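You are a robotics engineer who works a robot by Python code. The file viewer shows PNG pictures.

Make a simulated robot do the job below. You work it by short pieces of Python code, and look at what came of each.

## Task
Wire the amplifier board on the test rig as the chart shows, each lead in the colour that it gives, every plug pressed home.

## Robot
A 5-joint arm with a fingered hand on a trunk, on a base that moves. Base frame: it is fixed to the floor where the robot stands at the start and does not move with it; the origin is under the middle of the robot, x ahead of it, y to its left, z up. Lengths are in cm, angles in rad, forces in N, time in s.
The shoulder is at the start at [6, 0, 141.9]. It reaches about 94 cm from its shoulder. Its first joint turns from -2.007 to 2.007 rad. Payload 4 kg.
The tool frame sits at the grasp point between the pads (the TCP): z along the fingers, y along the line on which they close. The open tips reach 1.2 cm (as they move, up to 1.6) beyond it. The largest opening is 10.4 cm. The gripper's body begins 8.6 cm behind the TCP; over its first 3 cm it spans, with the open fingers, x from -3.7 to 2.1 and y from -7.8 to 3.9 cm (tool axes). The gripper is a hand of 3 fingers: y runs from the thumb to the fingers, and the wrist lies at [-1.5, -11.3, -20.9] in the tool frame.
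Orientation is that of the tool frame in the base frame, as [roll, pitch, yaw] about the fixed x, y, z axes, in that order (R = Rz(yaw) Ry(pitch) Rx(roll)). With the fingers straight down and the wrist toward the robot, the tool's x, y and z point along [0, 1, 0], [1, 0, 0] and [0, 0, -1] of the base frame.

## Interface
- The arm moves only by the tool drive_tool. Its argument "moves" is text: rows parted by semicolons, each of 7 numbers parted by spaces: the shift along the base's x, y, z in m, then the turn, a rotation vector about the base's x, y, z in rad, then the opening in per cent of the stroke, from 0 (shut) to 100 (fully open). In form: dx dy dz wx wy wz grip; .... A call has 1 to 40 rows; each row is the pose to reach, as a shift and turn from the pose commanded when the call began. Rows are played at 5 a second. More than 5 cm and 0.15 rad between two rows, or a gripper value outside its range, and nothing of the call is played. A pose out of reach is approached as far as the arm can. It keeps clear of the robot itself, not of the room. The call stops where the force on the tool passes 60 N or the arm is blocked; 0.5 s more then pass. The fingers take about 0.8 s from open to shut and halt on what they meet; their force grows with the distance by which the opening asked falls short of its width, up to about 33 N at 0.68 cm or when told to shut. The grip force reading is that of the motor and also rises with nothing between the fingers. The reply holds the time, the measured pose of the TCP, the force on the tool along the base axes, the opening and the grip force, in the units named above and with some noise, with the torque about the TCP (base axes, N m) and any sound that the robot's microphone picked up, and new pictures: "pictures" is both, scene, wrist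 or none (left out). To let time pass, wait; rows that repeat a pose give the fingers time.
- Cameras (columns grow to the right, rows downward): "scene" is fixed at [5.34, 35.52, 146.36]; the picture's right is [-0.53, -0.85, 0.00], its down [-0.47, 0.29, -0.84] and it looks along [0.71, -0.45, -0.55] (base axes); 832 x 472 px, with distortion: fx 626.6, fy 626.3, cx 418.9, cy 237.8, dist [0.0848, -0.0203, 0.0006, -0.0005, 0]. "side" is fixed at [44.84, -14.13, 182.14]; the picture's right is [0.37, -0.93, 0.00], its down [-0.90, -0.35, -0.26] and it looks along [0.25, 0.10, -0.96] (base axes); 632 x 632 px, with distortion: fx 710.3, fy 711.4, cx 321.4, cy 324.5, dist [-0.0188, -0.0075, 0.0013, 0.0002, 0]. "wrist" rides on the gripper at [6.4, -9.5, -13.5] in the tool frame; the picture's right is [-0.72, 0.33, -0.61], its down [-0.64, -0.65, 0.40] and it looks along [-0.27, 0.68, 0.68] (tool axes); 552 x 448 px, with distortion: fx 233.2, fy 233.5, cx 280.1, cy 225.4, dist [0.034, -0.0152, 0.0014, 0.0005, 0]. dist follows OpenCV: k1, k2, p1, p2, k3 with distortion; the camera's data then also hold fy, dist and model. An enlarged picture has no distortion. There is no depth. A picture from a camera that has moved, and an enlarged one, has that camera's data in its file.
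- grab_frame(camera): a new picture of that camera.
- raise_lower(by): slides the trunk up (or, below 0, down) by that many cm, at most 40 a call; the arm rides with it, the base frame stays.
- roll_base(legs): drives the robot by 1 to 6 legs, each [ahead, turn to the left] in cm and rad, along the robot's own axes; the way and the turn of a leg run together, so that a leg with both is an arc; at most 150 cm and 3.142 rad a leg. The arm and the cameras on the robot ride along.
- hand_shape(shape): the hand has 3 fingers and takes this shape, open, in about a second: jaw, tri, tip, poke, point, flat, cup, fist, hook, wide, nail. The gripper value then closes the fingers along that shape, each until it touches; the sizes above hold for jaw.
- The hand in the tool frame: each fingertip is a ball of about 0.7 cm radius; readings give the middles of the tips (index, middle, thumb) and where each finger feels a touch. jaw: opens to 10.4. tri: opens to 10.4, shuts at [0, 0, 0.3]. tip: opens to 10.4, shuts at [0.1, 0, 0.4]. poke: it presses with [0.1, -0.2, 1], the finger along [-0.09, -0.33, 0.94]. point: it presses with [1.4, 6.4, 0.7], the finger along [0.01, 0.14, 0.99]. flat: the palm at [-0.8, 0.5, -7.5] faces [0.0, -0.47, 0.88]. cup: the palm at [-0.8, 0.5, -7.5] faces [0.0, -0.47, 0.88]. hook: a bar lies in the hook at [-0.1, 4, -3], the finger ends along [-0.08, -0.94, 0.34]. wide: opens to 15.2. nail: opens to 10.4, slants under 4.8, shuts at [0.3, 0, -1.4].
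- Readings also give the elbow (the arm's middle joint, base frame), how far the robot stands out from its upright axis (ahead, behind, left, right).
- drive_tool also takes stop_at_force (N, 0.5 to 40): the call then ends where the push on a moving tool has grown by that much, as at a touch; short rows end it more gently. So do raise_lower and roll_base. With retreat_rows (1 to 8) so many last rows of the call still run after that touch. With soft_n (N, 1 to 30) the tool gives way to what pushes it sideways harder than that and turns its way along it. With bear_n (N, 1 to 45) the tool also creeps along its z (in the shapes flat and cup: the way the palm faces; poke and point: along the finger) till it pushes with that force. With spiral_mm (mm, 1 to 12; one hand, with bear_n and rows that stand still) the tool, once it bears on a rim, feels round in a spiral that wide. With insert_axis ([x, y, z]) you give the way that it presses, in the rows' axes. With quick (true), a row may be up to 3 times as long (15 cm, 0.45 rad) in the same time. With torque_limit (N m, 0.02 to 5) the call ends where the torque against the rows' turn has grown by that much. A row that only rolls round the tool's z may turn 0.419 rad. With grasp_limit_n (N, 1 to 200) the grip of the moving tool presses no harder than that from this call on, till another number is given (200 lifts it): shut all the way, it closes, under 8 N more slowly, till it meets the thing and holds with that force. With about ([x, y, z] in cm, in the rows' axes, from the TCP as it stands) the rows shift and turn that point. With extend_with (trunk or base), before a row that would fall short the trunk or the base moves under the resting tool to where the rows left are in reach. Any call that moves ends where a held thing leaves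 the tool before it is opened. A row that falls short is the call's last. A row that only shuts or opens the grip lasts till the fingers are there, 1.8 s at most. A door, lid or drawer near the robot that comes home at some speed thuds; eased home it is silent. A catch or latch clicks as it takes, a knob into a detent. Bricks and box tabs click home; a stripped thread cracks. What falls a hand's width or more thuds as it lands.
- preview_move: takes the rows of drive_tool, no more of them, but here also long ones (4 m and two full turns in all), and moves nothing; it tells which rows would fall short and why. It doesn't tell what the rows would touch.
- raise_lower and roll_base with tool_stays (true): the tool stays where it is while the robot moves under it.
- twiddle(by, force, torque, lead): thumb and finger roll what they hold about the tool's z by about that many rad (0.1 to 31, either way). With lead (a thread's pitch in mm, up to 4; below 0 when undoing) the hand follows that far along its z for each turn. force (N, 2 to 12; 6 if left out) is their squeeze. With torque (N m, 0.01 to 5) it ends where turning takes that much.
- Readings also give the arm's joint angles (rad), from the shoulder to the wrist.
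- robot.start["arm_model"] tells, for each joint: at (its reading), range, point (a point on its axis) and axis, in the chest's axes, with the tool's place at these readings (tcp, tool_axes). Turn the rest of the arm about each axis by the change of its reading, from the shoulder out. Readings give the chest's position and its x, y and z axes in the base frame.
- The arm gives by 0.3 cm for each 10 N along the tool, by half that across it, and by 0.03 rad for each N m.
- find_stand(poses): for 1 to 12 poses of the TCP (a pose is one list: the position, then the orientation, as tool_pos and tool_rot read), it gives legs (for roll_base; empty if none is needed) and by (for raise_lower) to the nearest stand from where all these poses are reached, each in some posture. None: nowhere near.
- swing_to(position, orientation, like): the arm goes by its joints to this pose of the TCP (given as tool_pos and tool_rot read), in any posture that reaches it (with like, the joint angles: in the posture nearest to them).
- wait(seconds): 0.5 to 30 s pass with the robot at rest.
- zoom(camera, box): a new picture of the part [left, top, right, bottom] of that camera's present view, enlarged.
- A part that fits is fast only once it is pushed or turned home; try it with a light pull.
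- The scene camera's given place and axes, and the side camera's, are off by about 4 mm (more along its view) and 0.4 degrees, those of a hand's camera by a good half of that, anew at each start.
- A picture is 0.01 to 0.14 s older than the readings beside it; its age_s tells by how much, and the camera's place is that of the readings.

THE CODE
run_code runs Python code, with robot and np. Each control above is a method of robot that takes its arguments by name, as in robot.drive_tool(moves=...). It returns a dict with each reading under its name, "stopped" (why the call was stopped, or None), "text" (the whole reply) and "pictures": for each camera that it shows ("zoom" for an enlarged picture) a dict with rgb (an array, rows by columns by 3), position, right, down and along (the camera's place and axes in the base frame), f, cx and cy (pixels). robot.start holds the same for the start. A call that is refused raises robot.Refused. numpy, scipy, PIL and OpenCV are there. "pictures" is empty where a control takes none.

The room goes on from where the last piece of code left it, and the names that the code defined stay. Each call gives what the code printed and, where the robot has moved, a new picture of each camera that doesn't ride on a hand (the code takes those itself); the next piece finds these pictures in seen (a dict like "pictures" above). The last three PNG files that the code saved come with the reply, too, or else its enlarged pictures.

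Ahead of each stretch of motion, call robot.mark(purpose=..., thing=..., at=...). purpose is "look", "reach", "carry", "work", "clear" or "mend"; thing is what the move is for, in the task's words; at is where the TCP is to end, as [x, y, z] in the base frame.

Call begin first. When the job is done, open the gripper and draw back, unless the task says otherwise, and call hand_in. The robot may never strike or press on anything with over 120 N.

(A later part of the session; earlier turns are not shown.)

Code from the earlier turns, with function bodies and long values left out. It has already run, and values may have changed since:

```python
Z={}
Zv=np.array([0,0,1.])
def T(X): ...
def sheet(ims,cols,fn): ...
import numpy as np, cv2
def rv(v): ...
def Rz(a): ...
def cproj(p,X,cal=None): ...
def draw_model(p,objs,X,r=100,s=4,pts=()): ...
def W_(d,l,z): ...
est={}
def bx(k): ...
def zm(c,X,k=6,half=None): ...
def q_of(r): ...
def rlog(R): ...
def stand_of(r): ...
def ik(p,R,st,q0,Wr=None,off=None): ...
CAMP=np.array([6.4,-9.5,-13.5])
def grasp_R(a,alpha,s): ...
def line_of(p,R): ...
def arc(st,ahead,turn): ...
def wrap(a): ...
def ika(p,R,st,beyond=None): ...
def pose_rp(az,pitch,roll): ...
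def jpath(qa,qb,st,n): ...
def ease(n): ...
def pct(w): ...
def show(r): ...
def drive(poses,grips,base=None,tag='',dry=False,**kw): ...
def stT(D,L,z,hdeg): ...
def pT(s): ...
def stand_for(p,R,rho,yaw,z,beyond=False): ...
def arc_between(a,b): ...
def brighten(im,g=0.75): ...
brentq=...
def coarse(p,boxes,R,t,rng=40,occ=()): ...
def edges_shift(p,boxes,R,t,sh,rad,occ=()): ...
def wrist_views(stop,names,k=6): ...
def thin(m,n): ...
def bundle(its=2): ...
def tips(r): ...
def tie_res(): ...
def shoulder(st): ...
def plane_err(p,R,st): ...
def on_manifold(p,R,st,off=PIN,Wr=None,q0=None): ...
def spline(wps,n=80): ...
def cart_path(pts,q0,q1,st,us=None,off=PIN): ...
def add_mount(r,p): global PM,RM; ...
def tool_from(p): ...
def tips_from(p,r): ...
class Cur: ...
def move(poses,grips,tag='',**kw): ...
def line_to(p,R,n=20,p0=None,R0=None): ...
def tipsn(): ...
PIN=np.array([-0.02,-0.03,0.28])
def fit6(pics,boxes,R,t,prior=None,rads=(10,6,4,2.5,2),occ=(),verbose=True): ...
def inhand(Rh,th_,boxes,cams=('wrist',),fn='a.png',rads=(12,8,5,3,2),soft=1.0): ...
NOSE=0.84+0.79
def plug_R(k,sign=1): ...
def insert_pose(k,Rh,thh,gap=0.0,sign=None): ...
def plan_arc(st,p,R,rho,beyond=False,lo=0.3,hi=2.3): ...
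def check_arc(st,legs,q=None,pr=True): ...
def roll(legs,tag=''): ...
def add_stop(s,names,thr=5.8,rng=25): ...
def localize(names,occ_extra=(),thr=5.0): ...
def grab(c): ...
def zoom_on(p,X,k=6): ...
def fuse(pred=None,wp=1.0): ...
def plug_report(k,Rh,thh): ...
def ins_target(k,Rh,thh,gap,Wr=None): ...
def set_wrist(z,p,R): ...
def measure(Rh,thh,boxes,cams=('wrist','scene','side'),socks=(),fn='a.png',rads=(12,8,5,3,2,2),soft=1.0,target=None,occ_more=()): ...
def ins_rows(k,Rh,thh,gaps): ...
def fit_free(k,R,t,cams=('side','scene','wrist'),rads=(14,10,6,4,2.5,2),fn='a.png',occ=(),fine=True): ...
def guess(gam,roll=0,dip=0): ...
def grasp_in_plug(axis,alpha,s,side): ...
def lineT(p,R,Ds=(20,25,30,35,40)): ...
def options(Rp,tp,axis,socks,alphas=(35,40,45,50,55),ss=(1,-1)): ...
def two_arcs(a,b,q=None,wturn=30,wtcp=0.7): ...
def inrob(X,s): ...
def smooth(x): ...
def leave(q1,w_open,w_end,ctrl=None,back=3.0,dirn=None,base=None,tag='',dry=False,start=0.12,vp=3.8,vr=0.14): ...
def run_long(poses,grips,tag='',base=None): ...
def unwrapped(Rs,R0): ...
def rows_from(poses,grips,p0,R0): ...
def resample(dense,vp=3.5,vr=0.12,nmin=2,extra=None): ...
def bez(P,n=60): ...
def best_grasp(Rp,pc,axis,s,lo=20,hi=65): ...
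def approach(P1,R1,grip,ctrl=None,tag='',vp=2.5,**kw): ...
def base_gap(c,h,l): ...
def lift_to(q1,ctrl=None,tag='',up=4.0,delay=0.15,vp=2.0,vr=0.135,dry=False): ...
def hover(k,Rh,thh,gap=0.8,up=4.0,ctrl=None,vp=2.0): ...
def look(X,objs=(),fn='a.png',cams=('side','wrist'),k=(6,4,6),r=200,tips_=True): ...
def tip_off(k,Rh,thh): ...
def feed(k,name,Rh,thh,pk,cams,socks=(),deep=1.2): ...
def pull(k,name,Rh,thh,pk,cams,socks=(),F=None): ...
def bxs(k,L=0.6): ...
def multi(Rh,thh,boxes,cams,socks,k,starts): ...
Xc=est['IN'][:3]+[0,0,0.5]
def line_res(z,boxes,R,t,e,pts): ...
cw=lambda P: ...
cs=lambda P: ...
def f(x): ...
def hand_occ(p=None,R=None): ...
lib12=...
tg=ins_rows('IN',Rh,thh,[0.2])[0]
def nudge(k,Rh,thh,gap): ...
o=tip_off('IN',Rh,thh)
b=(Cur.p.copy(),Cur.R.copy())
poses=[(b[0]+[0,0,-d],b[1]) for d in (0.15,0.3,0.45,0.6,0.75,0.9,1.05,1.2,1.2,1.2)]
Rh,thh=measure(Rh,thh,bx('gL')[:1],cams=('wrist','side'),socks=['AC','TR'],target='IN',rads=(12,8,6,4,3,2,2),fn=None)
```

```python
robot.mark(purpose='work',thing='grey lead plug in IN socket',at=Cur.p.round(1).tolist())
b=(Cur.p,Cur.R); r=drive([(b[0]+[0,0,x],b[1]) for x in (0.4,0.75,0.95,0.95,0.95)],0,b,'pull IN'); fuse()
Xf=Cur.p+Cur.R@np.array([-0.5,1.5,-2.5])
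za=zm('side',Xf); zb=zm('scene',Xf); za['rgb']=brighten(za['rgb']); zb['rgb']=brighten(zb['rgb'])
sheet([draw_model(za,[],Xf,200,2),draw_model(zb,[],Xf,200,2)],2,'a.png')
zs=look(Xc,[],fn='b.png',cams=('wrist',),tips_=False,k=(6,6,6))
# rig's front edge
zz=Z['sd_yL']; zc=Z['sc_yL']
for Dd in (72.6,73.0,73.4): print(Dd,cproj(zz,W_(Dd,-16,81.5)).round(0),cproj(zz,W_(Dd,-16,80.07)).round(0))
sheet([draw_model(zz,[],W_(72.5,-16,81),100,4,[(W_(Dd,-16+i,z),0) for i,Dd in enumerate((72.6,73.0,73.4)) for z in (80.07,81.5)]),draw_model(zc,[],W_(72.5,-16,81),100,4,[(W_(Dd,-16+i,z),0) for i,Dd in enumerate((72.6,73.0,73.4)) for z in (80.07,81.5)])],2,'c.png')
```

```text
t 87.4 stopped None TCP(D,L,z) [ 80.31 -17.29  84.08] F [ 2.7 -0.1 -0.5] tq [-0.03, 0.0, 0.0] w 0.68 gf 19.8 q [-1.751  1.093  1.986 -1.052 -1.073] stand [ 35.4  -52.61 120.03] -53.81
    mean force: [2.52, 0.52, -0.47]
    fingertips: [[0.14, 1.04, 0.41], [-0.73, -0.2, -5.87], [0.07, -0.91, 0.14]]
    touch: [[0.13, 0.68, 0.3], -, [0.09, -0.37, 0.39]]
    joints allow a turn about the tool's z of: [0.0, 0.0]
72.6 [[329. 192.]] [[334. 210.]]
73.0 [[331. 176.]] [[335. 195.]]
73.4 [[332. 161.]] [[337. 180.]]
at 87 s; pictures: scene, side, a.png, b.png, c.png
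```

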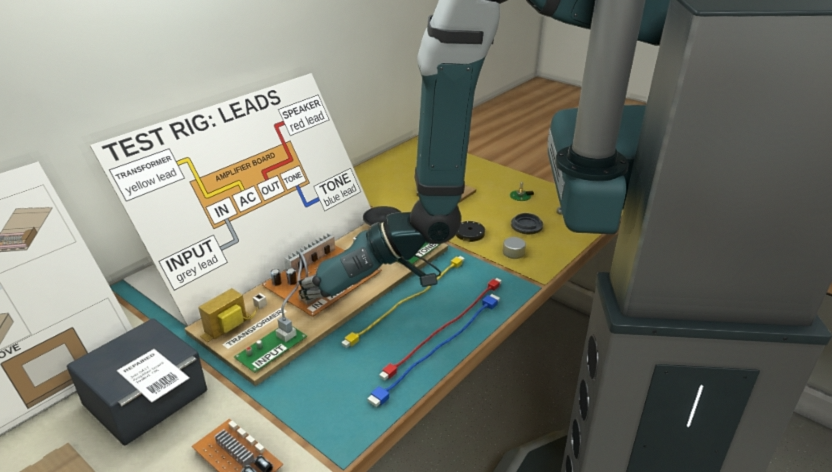

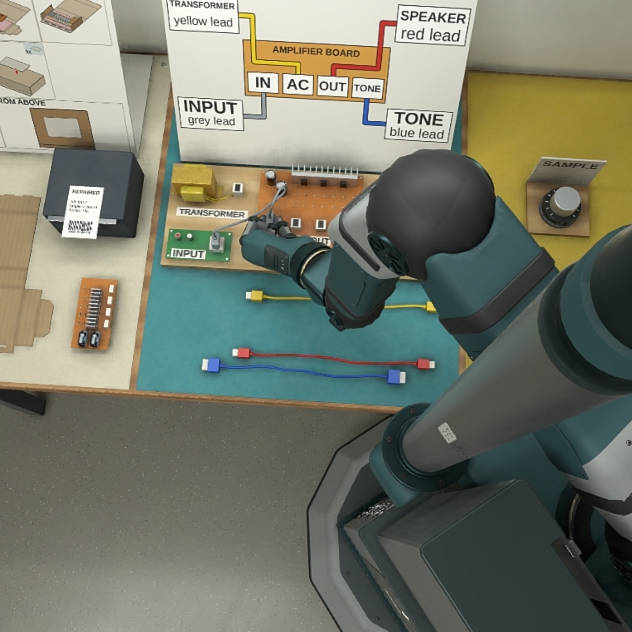

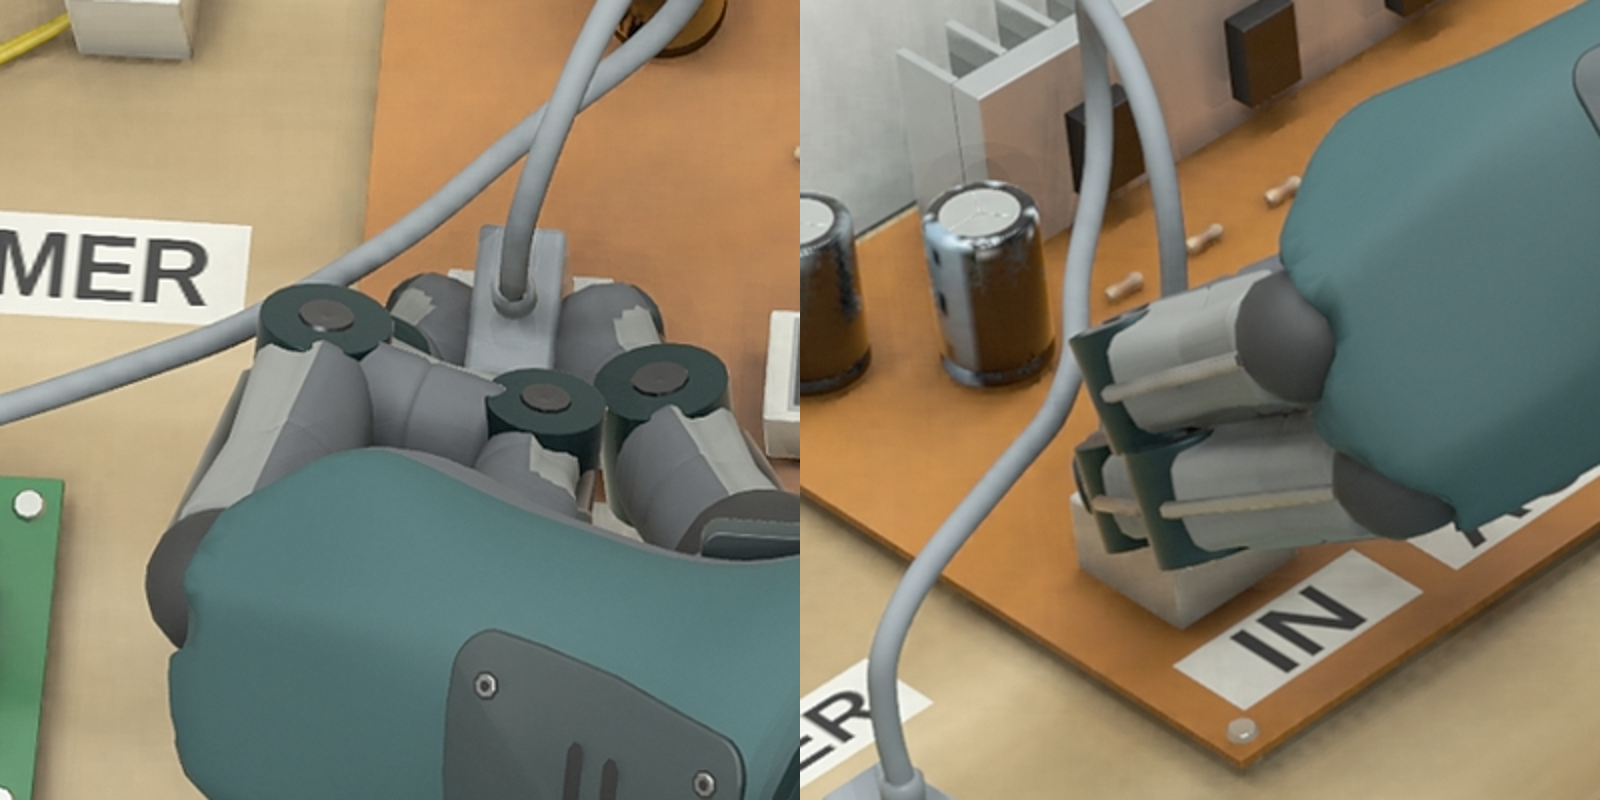

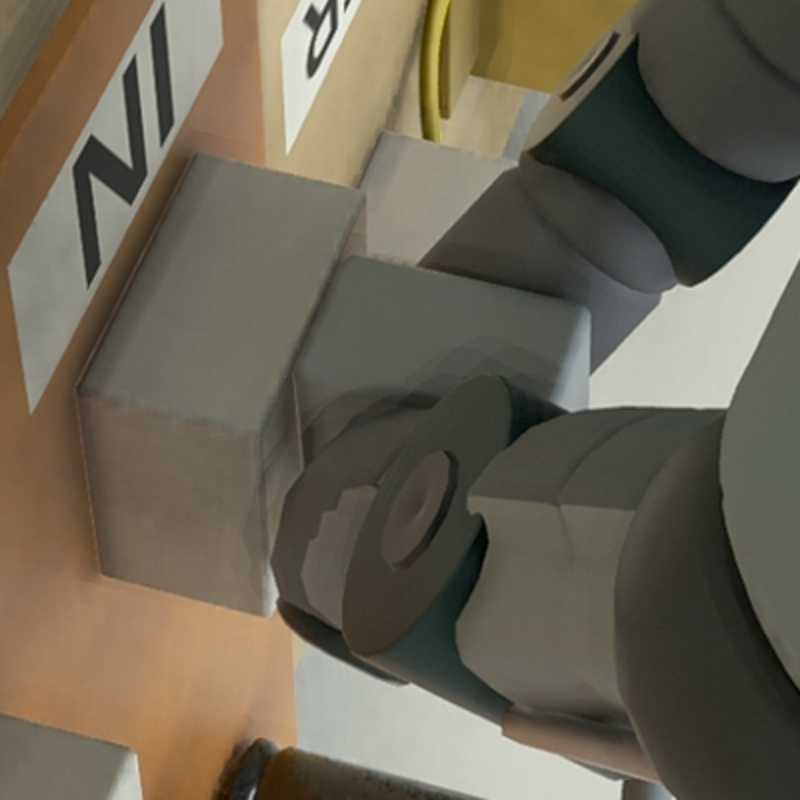

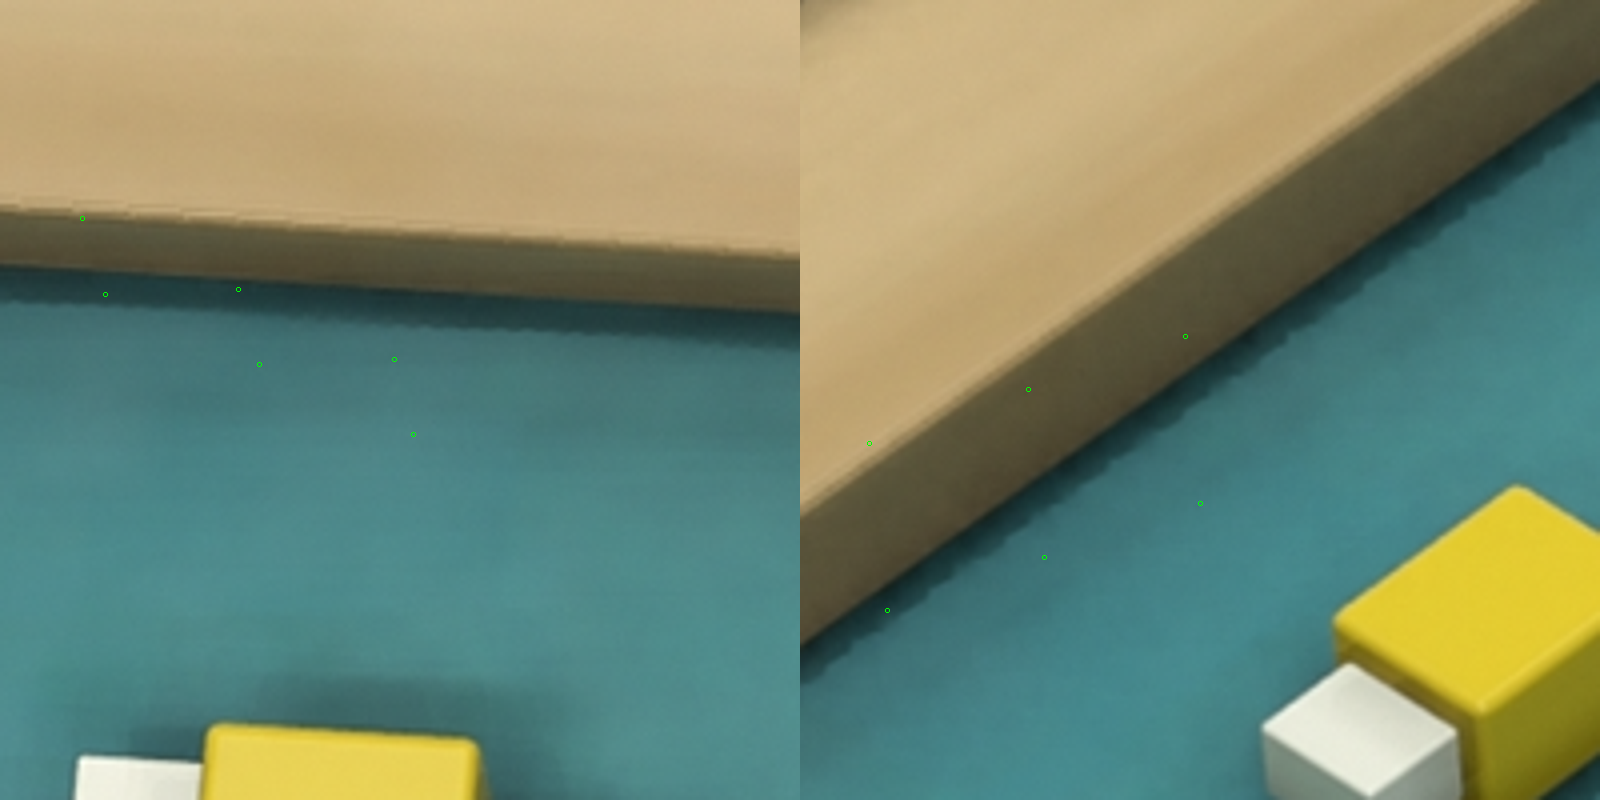

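```python
z0=Cur.p[2]
b=(Cur.p,Cur.R); r=drive([(b[0]+W_(0.06,0,x),b[1]) for x in (0.28,0.28,0.28)],0,b,'pull IN'); fuse()
zs=look(Xc,[],fn='b.png',cams=('wrist',),tips_=False,k=(6,6,6),r=120)
WL={}
Ry=Rz(est['yL'][3]); ty=est['yL'][:3]
options(Ry,ty+[0,0,0.27],1,['AC','TR'],alphas=(50,53,56),ss=(1,))
```

```text
t 88.4 stopped None TCP(D,L,z) [ 80.39 -17.2   84.35] F [ 0.7 -1.8 -7.8] tq [-0.06, 0.01, 0.02] w 0.66 gf 19.8 q [-1.749  1.087  1.988 -1.047 -1.073] stand [ 35.43 -52.56 120.1 ] -53.7
    mean force: [1.68, -0.42, -6.55]
    fingertips: [[0.04, 0.89, 0.47], [-0.73, -0.2, -5.87], [0.34, -1.04, 0.31]]
    touch: [[0.07, 0.61, 0.25], -, [0.26, -0.53, 0.28]]
    joints allow a turn about the tool's z of: [0.0, 0.0]
s 1 al 50 tilt 50 pick az   45.2  wrist [ 58. -33.  93.] cam [ 60. -22.  95.] | (20,-72;54) (25,-66;47) (30,-61;40) (35,-56;33) (40,-51;26)
           AC -1 az  -40.6  wrist [ 70.  -8. 101.] cam [71. -7. 90.] | (20,34;65) (25,30;59) (30,25;52) (35,21;45) (40,17;39)
           TR -1 az  -40.6  wrist [ 75.   1. 101.] cam [77.  2. 90.] | (20,48;72) (25,43;65) (30,39;59) (35,35;52) (40,31;46)
s 1 al 53 tilt 53 pick az   46.4  wrist [ 58. -34.  92.] cam [ 60. -23.  94.] | (20,-74;55) (25,-69;48) (30,-63;41) (35,-58;34) (40,-53;26)
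           AC -1 az  -38.8  wrist [ 70.  -9. 102.] cam [71. -7. 91.] | (20,30;63) (25,26;57) (30,22;51) (35,18;44) (40,14;38)
           TR -1 az  -38.8  wrist [ 75.  -0. 102.] cam [77.  2. 91.] | (20,44;70) (25,40;64) (30,36;57) (35,32;51) (40,28;45)
s 1 al 56 tilt 56 pick az   47.5  wrist [ 58. -34.  92.] cam [ 60. -24.  94.] | (20,-76;57) (25,-70;49) (30,-65;42) (35,-60;34) (40,-54;27)
           AC -1 az  -36.7  wrist [ 70. -10. 102.] cam [71. -8. 92.] | (20,27;62) (25,23;56) (30,19;49) (35,15;43) (40,12;37)
           TR -1 az  -36.7  wrist [ 75.  -1. 102.] cam [77.  1. 92.] | (20,40;68) (25,36;62) (30,32;56) (35,29;50) (40,25;43)
at 88 s; pictures: scene, side, b.png
```

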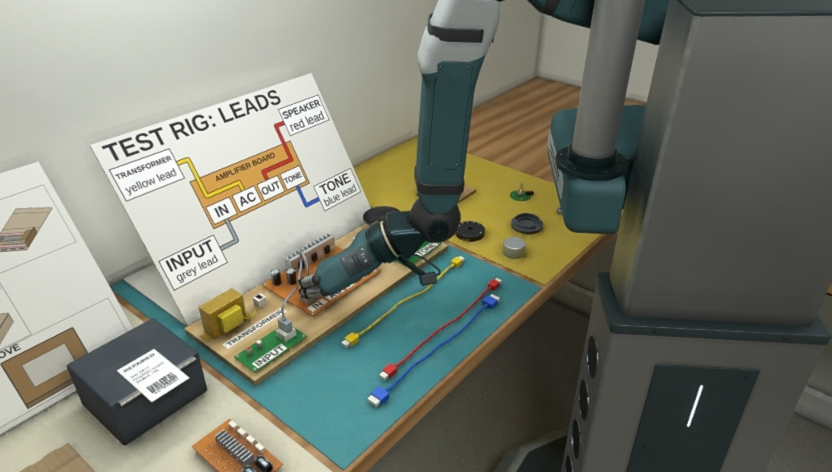

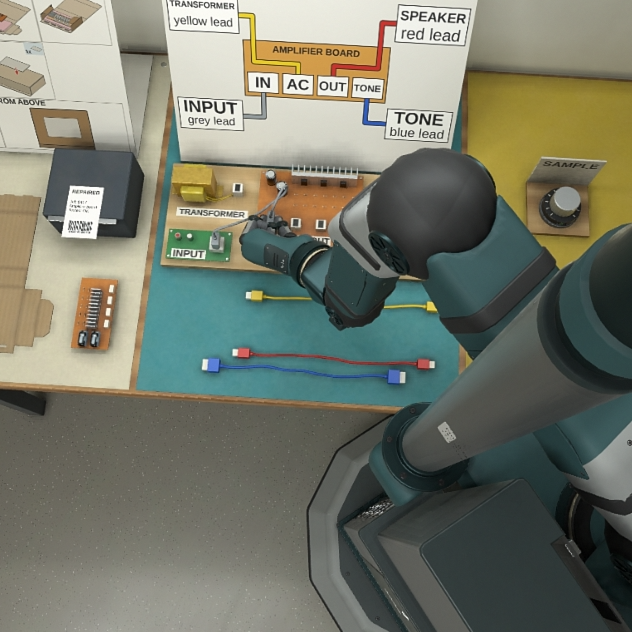

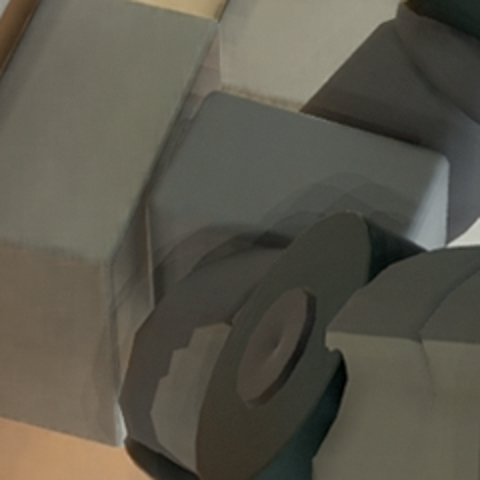

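```python
lib21=r'''
def skew_grasp(Rp,pc,axis,s,alpha):
    side=1 if Rp[2,3-axis]>0 else -1; G=grasp_in_plug(axis,np.radians(alpha),s,side); R=Rp@G
    d=brentq(lambda d:plane_err(pc-Rz(d)@R@PIN,Rz(d)@R,Cur.st),-0.4,0.4); print('   skew',np.degrees(d).round(1)); return Rz(d)@R
def q_for(P,R,st=None):
    st=Cur.st if st is None else st
    q,e,er=ik(P,R,st,ika(P-R@PIN,R,st),None,PIN); 
    if e>0.05: print('   out of reach by',e)
    return q
'''
open('lib21.py','w').write(lib21); exec(lib21)
pc=ty+[0,0,0.3]; Rg=skew_grasp(Ry,pc,1,1,57); q1=q_for(pc+[0,0,2.5],Rg); print(q1)
poses,grips=leave(q1,2.4,2.5,ctrl=[pc+[0,0,9]],dry=True,dirn=-Cur.R[:,2]+0.4*Zv)
poses[0]=poses[1]=(Cur.p+[0,0,-0.2],Cur.R)
print('camera lowest',min(T(p+R@CAMP)[2] for p,R in poses))
robot.mark(purpose='clear',thing='grey lead plug in IN socket',at=poses[7][0].round(1).tolist())
r=drive(poses,grips,(Cur.p,Cur.R),dry=True)
```

```text
skew 1.4
[-1.796  1.189  2.135 -1.303  1.198]
24 [[80.0, -17.0, 84.0], [79.0, -17.0, 86.0], [75.0, -17.0, 89.0], [73.0, -17.0, 89.0], [71.0, -16.0, 88.0], [70.0, -16.0, 86.0]]
camera lowest 86.65170595660321
24 rows; preview: every row is in reach
at 88 s; pictures: scene, side
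```

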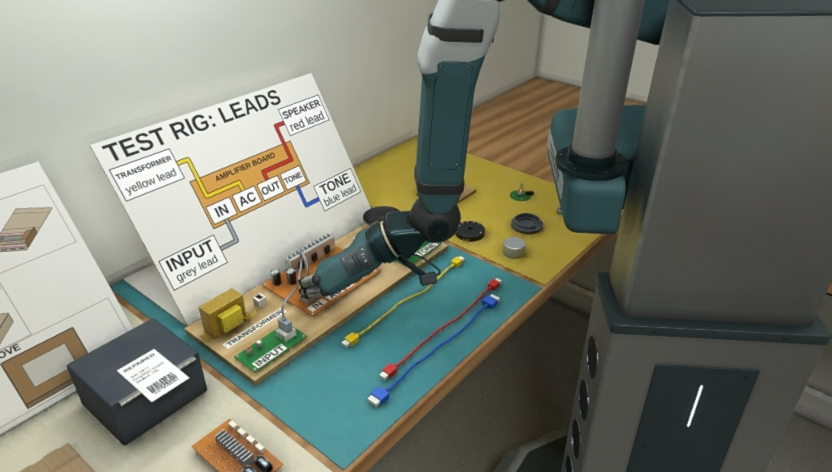

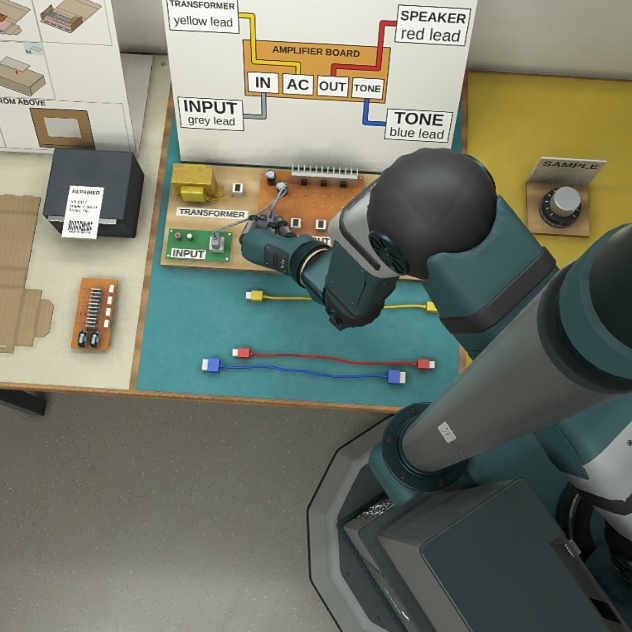

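```python
def release(name,w,relax):
    robot.mark(purpose='clear',thing=name,at=Cur.p.round(1).tolist())
    b=(Cur.p,Cur.R); r=drive([(b[0]+[0,0,-relax],b[1])]*2,[pct(w)]*2,b,'open'); fuse(); return r
r=release('grey lead plug in IN socket',2.4,0.3)
poses,grips=leave(q1,2.4,2.5,ctrl=[pc+[0,0,9]],dry=True,dirn=-Cur.R[:,2]+0.4*Zv)
robot.mark(purpose='reach',thing='yellow lead plug',at=(pc-Rg@PIN).round(1).tolist())
r=run_long(poses[2:],grips[2:],'pre yL')
def seated(k,pk,cams=('side','scene'),fn=None):
    R=plug_R(k); t=est[k][:3]+[0,0,NOSE-0.72]
    pics=[z for z in (zoom_on(grab(c),t,6) for c in cams) if z is not None]
    R2,t2=fit6(pics,bx(pk)[:1],R,t,None,(5,3,2,2),hand_occ(),False); tip=t2+R2[:,0]*NOSE
    print(k,'tip minus socket',T(tip-est[k][:3]).round(2),'turn',np.degrees(T(rlog(R2@R.T))).round(1))
    return [draw_model(z,[],t,80,4) for z in pics]
sheet(seated('INPUT','gR')+seated('IN','gL'),2,'b.png')
Rq,tq=fit_free('yL',Ry,ty,cams=('wrist','scene'),rads=(10,6,4,2.5,2),fn=None)
zs=look(ty+[0,0,1],[(bx('yL'),Ry,ty)],cams=('scene','wrist'),k=(5,3,6))
```

```text
t 89.2 stopped None TCP(D,L,z) [ 80.34 -17.21  84.38] F [-0.2  0.3  1. ] tq [-0.01, 0.0, -0.01] w 2.06 gf 0.1 q [-1.749  1.089  1.988 -1.052 -1.073] stand [ 35.28 -52.43 120.15] -53.87
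    fingertips: [[0.04, 1.75, 0.39], [-0.82, -0.26, -5.67], [0.18, -1.81, 0.3]]
    joints allow a turn about the tool's z of: [0.0, 0.0]
24 [[80.0, -17.0, 84.0], [79.0, -17.0, 86.0], [75.0, -17.0, 89.0], [73.0, -17.0, 89.0], [71.0, -16.0, 88.0], [70.0, -16.0, 86.0]]
t 94.1 stopped None TCP(D,L,z) [ 69.69 -15.99  83.73] F [-0.6 -0.3 -0.7] tq [0.0, 0.01, -0.01] w 2.51 gf 0.1 q [-1.796  1.19   2.135 -1.304  1.196] stand [ 35.41 -52.44 120.28] -53.84
    fingertips: [[0.01, 1.88, 0.4], [-0.92, -0.43, -4.65], [-0.03, -2.06, 0.29]]
    joints allow a turn about the tool's z of: [0.0, 0.0]
    off aim [ 0.14 -0.04  0.09] [-0.06 -0.09 -0.02]
INPUT tip minus socket [ 0.03 -0.02 -0.69] turn [0.4 0.1 1.3]
IN tip minus socket [-0.04  0.05 -0.71] turn [3.8 0.1 0.3]
   fit: n [0, 187] median px 0.15 sd [0.2  0.09 0.2 ] [0.5 0.6 0.4]
   yL [ 69.68 -15.89  80.55] nose bearing 88.9, dip 1.0 width axis [-1.    0.02 -0.02] thickness axis [-0.02  0.02  1.  ]
at 94 s; pictures: scene, side, b.png, a.png
```

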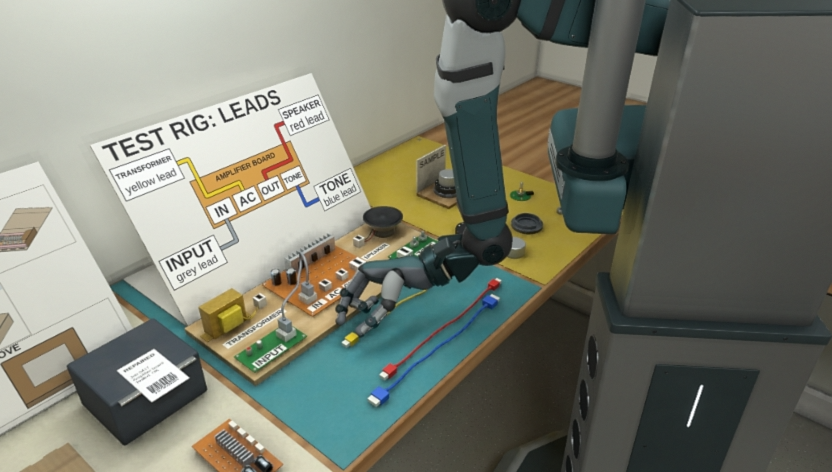

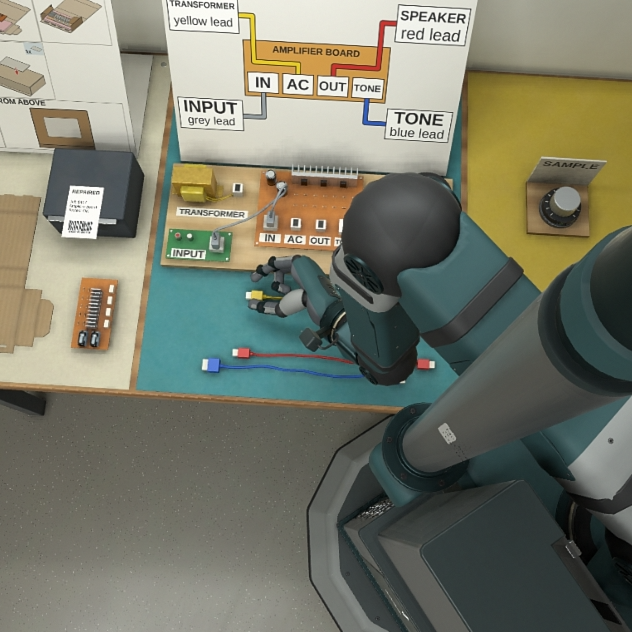

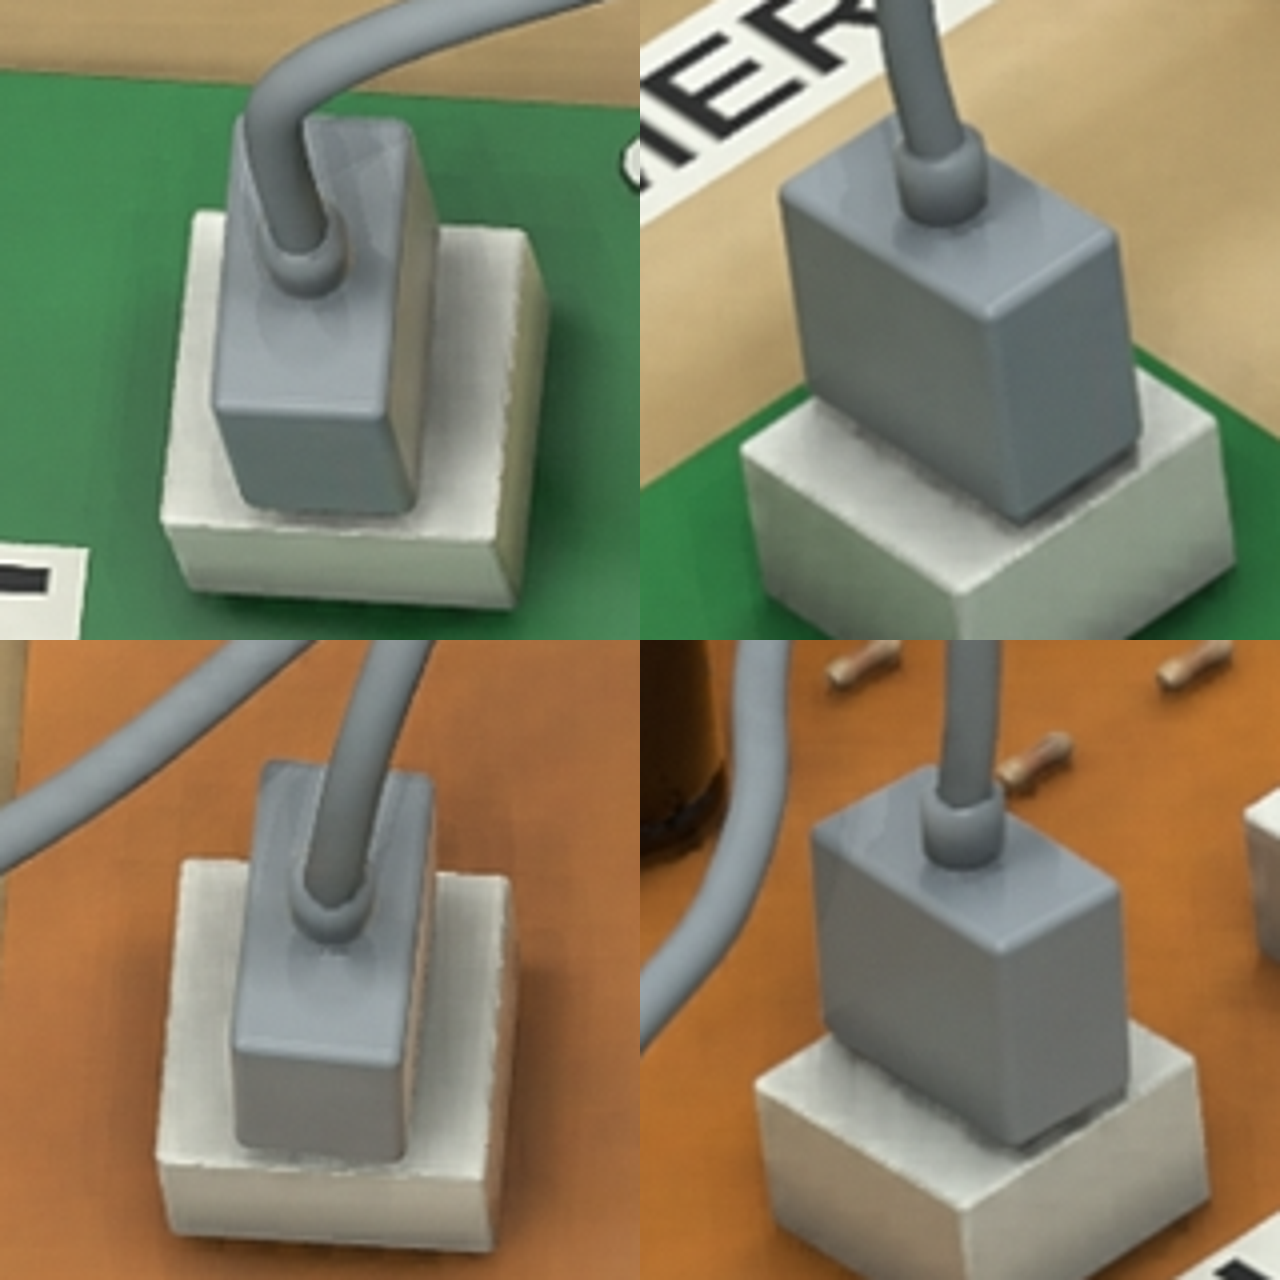

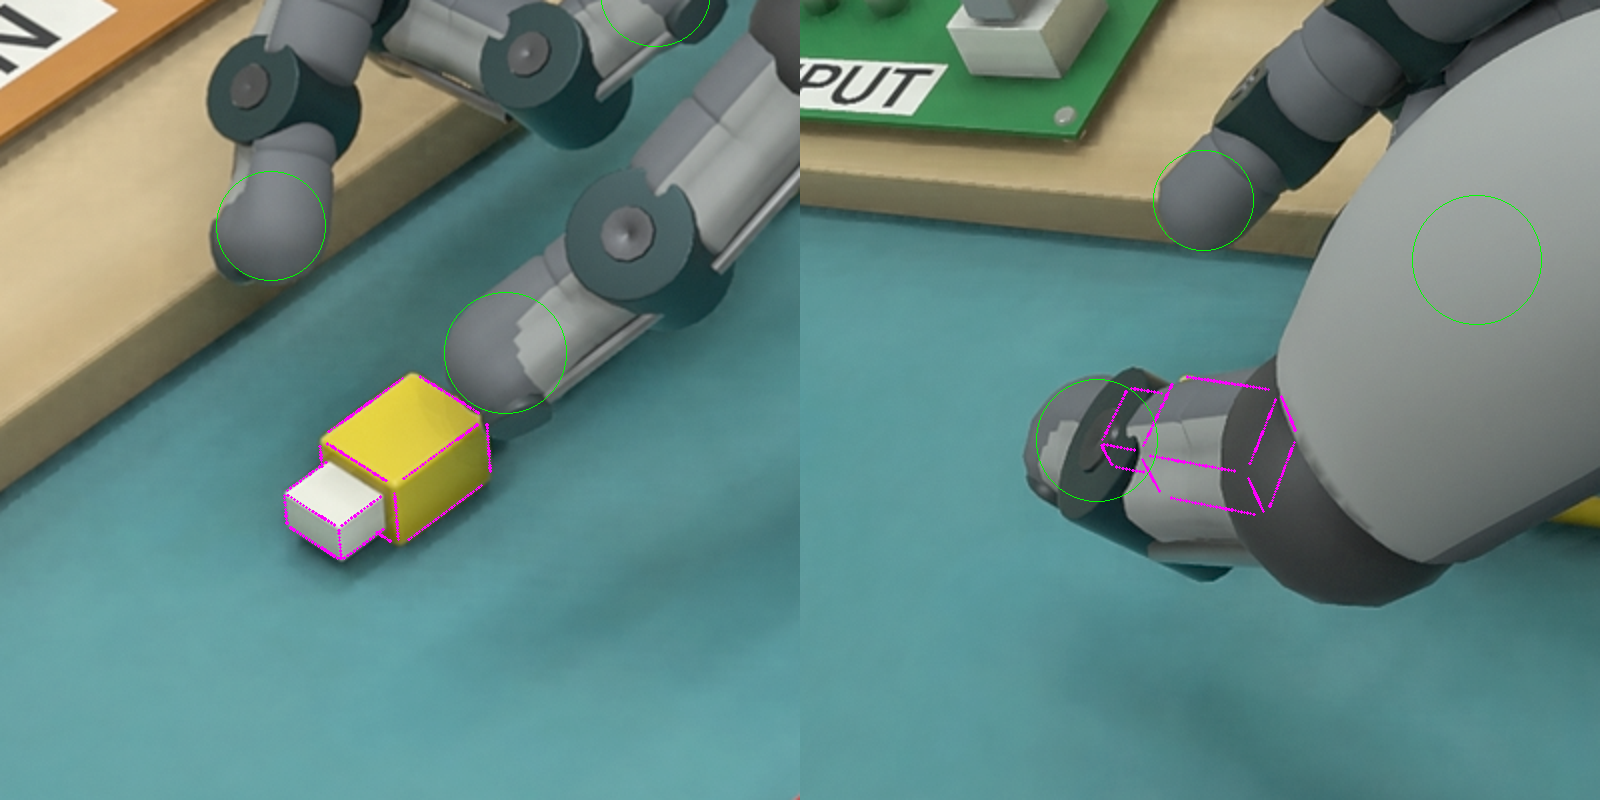

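```python
def pick(k,name,Rq,tq,pc,Rg,w0,wp,cams=('wrist','scene','side'),lim=14):
    poses,us=resample(line_to(pc-Rg@PIN,Rg),1.0,0.1)
    robot.mark(purpose='reach',thing=name,at=poses[-1][0].round(1).tolist())
    r=move(poses,pct(w0),'down '+k,stop_at_force=4)
    print('   tips',[T(t[0]).round(2) for t in tipsn()[::2]])
    if r['stopped'] and Cur.p[2]-poses[-1][0][2]>0.15: print('stopped high'); return None
    d=poses[-1][0]-Cur.p; d[2]=min(d[2],0) if r['force'][2]<1.2 else 0
    tgt=(Cur.p+0.6*d,Cur.R)
    r=move([tgt]*4,[pct(wp+0.6),pct(wp+0.1),pct(wp-0.4),0],'close '+k,grasp_limit_n=lim)
    Rh=Cur.R.T@Rq; thh=Cur.R.T@(tq-Cur.p)
    return measure(Rh,thh,bx(k),cams=cams)
pc=ty+[0,0,0.28]; Rg=skew_grasp(Ry,pc,1,1,57)
out=pick('yL','yellow lead plug',Ry,ty,pc,Rg,2.5,1.4)
if out: Rh,thh=out
```

```text
skew 1.3
t 95.6 stopped None TCP(D,L,z) [ 69.46 -16.1   80.93] F [0.  0.1 0.1] tq [-0.02, 0.02, -0.05] w 2.51 gf 0.0 q [-1.799  1.271  2.075 -1.326  1.197] stand [ 35.43 -52.62 120.08] -53.74
    fingertips: [[0.01, 1.88, 0.4], [-0.92, -0.43, -4.65], [-0.02, -2.07, 0.22]]
    touch: [-, -, [-0.53, -2.22, 1.18]]
    joints allow a turn about the tool's z of: [0.0, 0.0]
    off aim [-0.12 -0.05 -0.06] [ 0.07 -0.13  0.15]
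   tips [array([ 71.42, -15.73,  80.8 ]), array([ 67.47, -15.98,  80.87])]
t 97.2 stopped None TCP(D,L,z) [ 69.47 -16.1   80.9 ] F [-0.4 -0.2  0.1] tq [0.01, 0.0, 0.02] w 1.71 gf 13.9 q [-1.799  1.271  2.073 -1.325  1.196] stand [ 35.37 -52.67 120.04] -53.76
    mean force: [0.1, 0.19, 0.09]
    fingertips: [[0.05, 1.21, 0.24], [-0.96, -0.28, -5.81], [0.02, -1.24, 0.13]]
    touch: [[0.18, 0.72, 0.23], -, [0.11, -0.73, 0.19]]
    joints allow a turn about the tool's z of: [0.0, 0.0]
    off aim [-0.08 -0.04 -0.04] [-0.   -0.03  0.04]
   fit n [('wrist', 66), ('scene', 130), ('side', 113)] [] px 0.25 tool moved [-0.02  0.15  0.17] in hand [-0.34 -0.    0.39] turned [ 2.6  0.2 -2.9] pinch in plug [ 0.04 -0.04  0.43]
at 97 s; pictures: scene, side, a.png
```

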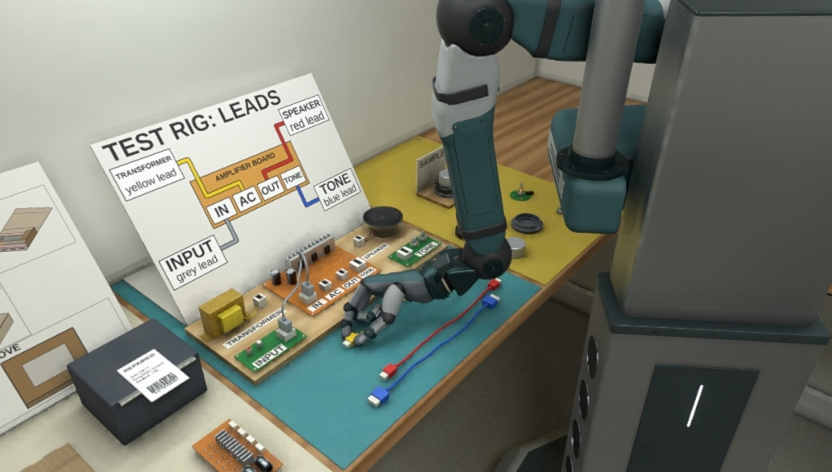

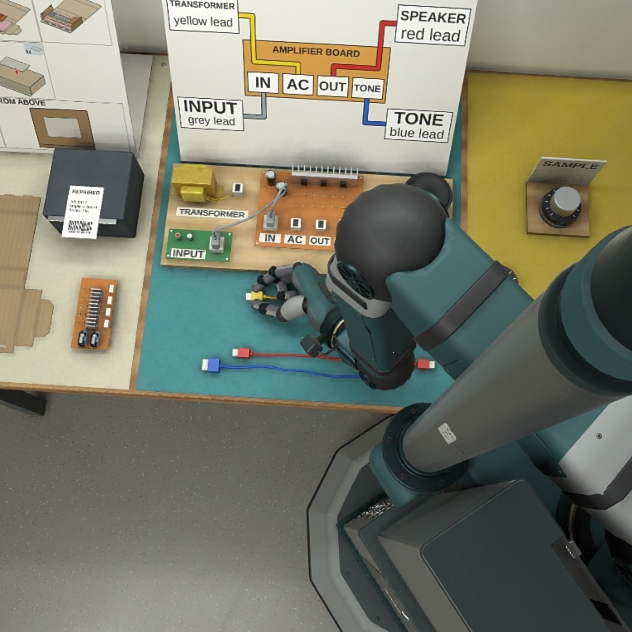

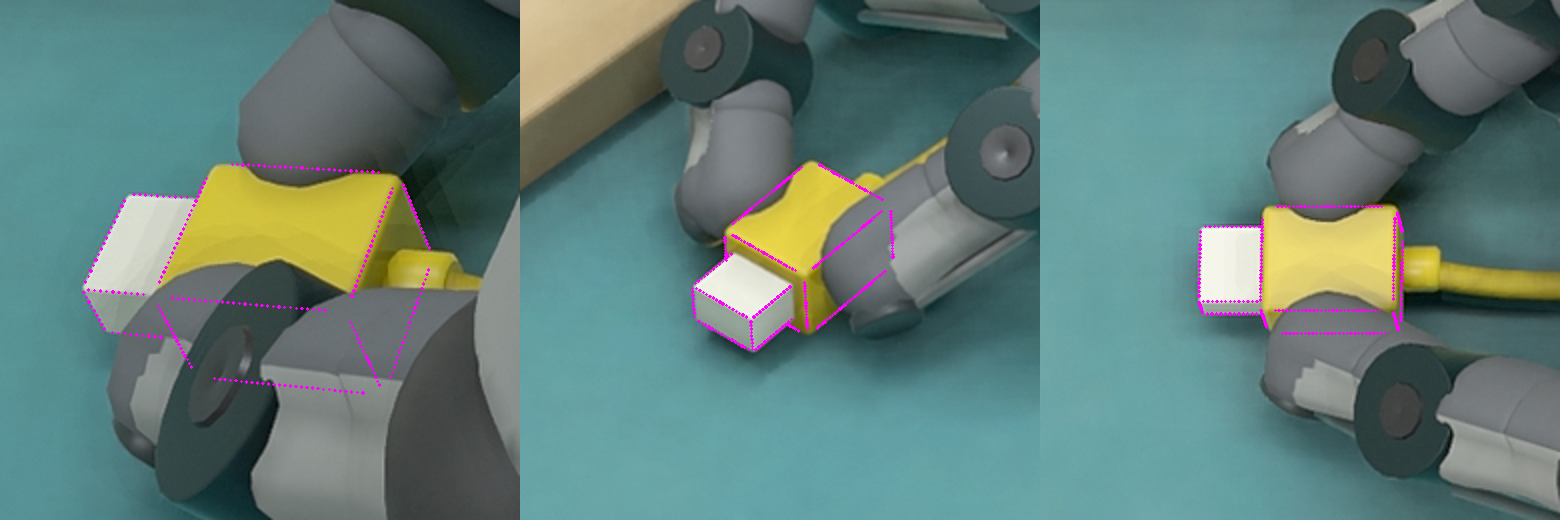

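```python
import inspect
print(Cur.p,Cur.q,Cur.st,pT(Cur.st))
print(Rh,thh)
```

```text
[71.076  5.972 81.143] [-1.799  1.271  2.073 -1.325  1.196] [ 49.698 -39.225 120.283  -0.63 ] [ 35.38 -52.5  120.28 -53.82]
[[ 0.545 -0.033  0.838]
 [-0.039 -0.999 -0.014]
 [ 0.837 -0.025 -0.546]] [-0.344 -0.003  0.387]
at 97 s; pictures: none, as the robot has not moved
```

```python
from PIL import Image
ps={c:grab(c) for c in ('side','scene','wrist')}
Image.fromarray(ps['side']['rgb']).resize((1100,1100)).save('a.png')
Image.fromarray(ps['scene']['rgb']).resize((1248,708)).save('b.png')
Image.fromarray(brighten(ps['wrist']['rgb'])).resize((1104,896)).save('c.png')
p,R=insert_pose('AC',Rh,thh,0.3)
print(T(p),np.round([T(R[:,i]) for i in range(3)],2))
print(lineT(p,R))
for rho in (52,56,60,64):
    try:
        s2,yaw,leg=plan_arc(Cur.st,p,R,rho)
        print(rho,pT(s2),np.degrees(yaw),leg, q_for(p,R,s2))
        check_arc(Cur.st,[leg])
    except Exception as e: print(rho,e)
import dis
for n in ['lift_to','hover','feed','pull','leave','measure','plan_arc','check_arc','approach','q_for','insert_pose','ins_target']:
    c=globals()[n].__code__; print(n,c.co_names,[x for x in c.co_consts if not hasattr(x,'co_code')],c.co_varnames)
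```

```text
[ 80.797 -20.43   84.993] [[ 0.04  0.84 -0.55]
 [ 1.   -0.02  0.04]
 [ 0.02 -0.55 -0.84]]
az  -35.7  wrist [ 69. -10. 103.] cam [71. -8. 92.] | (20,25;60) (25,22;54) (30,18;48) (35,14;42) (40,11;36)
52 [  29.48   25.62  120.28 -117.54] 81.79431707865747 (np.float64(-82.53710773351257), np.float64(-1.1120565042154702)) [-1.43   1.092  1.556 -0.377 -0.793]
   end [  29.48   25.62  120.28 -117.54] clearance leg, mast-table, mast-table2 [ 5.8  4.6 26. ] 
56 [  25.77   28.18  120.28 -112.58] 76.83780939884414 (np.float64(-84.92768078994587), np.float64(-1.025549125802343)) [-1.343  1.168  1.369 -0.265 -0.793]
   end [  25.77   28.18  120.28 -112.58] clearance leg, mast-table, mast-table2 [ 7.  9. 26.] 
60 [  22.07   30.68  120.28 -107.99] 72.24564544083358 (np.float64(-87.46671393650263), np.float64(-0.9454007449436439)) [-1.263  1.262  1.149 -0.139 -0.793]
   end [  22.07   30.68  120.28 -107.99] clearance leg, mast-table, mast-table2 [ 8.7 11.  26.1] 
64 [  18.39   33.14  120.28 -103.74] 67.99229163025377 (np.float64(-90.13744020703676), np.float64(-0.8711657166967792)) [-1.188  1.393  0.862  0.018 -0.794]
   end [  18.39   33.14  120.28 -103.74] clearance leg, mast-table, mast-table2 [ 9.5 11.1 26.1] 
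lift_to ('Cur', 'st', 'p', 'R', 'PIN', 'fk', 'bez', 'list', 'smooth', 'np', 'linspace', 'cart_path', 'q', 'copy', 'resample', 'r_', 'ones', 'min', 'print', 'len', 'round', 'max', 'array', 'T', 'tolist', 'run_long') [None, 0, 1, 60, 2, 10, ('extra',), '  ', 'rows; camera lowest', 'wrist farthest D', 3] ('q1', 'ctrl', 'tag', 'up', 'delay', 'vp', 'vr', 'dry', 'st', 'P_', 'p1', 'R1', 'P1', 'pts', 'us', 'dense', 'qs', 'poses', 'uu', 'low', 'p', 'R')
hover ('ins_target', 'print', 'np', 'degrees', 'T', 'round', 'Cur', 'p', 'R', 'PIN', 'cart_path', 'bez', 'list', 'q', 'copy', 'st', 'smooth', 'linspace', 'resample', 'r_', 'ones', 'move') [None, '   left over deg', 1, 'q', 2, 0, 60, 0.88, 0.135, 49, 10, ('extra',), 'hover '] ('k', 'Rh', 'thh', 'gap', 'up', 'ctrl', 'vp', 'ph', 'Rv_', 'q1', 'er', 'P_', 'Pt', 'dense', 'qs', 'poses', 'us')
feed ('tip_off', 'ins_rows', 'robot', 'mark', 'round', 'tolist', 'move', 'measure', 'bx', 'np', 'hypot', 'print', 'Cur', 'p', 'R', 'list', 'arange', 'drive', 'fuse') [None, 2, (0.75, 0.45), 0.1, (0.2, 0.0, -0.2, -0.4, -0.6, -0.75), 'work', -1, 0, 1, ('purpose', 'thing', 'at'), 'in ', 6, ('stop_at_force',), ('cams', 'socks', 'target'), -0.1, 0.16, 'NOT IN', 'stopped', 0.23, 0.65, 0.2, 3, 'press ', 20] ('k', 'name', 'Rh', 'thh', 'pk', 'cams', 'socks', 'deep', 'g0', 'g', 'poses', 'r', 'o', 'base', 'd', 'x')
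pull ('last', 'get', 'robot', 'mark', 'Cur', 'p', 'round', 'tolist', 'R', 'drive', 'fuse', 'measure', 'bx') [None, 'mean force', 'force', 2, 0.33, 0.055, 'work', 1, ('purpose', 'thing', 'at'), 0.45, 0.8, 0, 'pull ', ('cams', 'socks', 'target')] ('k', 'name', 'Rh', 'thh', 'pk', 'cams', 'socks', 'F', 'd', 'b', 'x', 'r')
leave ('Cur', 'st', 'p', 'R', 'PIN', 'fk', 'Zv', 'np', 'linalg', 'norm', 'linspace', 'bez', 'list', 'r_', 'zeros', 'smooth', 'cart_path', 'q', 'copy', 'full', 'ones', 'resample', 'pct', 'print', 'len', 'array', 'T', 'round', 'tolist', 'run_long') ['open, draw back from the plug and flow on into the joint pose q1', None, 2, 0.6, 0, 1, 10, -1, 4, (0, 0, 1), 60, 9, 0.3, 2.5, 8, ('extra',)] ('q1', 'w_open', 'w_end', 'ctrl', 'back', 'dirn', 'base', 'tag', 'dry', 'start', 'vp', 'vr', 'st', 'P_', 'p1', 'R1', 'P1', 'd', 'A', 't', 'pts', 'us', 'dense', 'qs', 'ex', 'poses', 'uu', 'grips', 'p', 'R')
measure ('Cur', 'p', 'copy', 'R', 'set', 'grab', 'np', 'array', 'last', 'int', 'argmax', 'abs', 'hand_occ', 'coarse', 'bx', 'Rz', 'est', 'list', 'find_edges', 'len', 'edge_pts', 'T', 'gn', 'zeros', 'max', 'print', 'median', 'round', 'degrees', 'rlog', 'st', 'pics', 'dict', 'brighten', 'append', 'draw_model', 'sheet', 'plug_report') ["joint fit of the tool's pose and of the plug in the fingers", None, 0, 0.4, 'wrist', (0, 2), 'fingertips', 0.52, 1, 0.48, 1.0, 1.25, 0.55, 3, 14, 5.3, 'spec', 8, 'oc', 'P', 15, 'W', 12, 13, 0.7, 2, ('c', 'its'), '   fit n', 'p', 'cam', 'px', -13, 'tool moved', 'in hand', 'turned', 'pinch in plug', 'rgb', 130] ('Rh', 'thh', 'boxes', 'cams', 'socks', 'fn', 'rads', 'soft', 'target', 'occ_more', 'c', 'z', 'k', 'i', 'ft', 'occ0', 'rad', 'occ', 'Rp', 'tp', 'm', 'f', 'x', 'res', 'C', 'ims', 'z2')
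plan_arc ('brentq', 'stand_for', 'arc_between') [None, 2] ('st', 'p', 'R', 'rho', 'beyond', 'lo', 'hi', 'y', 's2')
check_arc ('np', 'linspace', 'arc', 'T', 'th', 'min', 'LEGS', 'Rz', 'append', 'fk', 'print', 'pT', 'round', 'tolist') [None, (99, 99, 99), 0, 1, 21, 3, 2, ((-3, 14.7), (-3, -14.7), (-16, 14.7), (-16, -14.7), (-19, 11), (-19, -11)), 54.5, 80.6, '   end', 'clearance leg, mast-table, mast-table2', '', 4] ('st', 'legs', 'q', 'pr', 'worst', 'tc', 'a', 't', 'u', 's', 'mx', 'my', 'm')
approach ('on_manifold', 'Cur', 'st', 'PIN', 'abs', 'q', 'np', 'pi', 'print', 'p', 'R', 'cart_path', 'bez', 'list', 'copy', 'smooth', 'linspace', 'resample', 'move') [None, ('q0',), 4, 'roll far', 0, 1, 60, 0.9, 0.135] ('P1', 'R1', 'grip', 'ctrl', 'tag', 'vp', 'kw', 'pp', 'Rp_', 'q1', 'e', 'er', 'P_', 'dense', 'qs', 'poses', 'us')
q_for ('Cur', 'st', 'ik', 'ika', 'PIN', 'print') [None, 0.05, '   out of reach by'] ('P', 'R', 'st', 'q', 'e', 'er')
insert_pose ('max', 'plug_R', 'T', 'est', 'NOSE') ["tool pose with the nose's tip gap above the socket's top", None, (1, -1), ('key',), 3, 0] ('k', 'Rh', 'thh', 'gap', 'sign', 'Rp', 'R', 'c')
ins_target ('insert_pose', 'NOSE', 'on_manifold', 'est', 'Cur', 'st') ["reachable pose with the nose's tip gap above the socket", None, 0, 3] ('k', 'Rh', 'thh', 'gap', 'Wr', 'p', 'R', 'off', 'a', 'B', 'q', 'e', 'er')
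at 97 s; pictures: a.png, b.png, c.png
```

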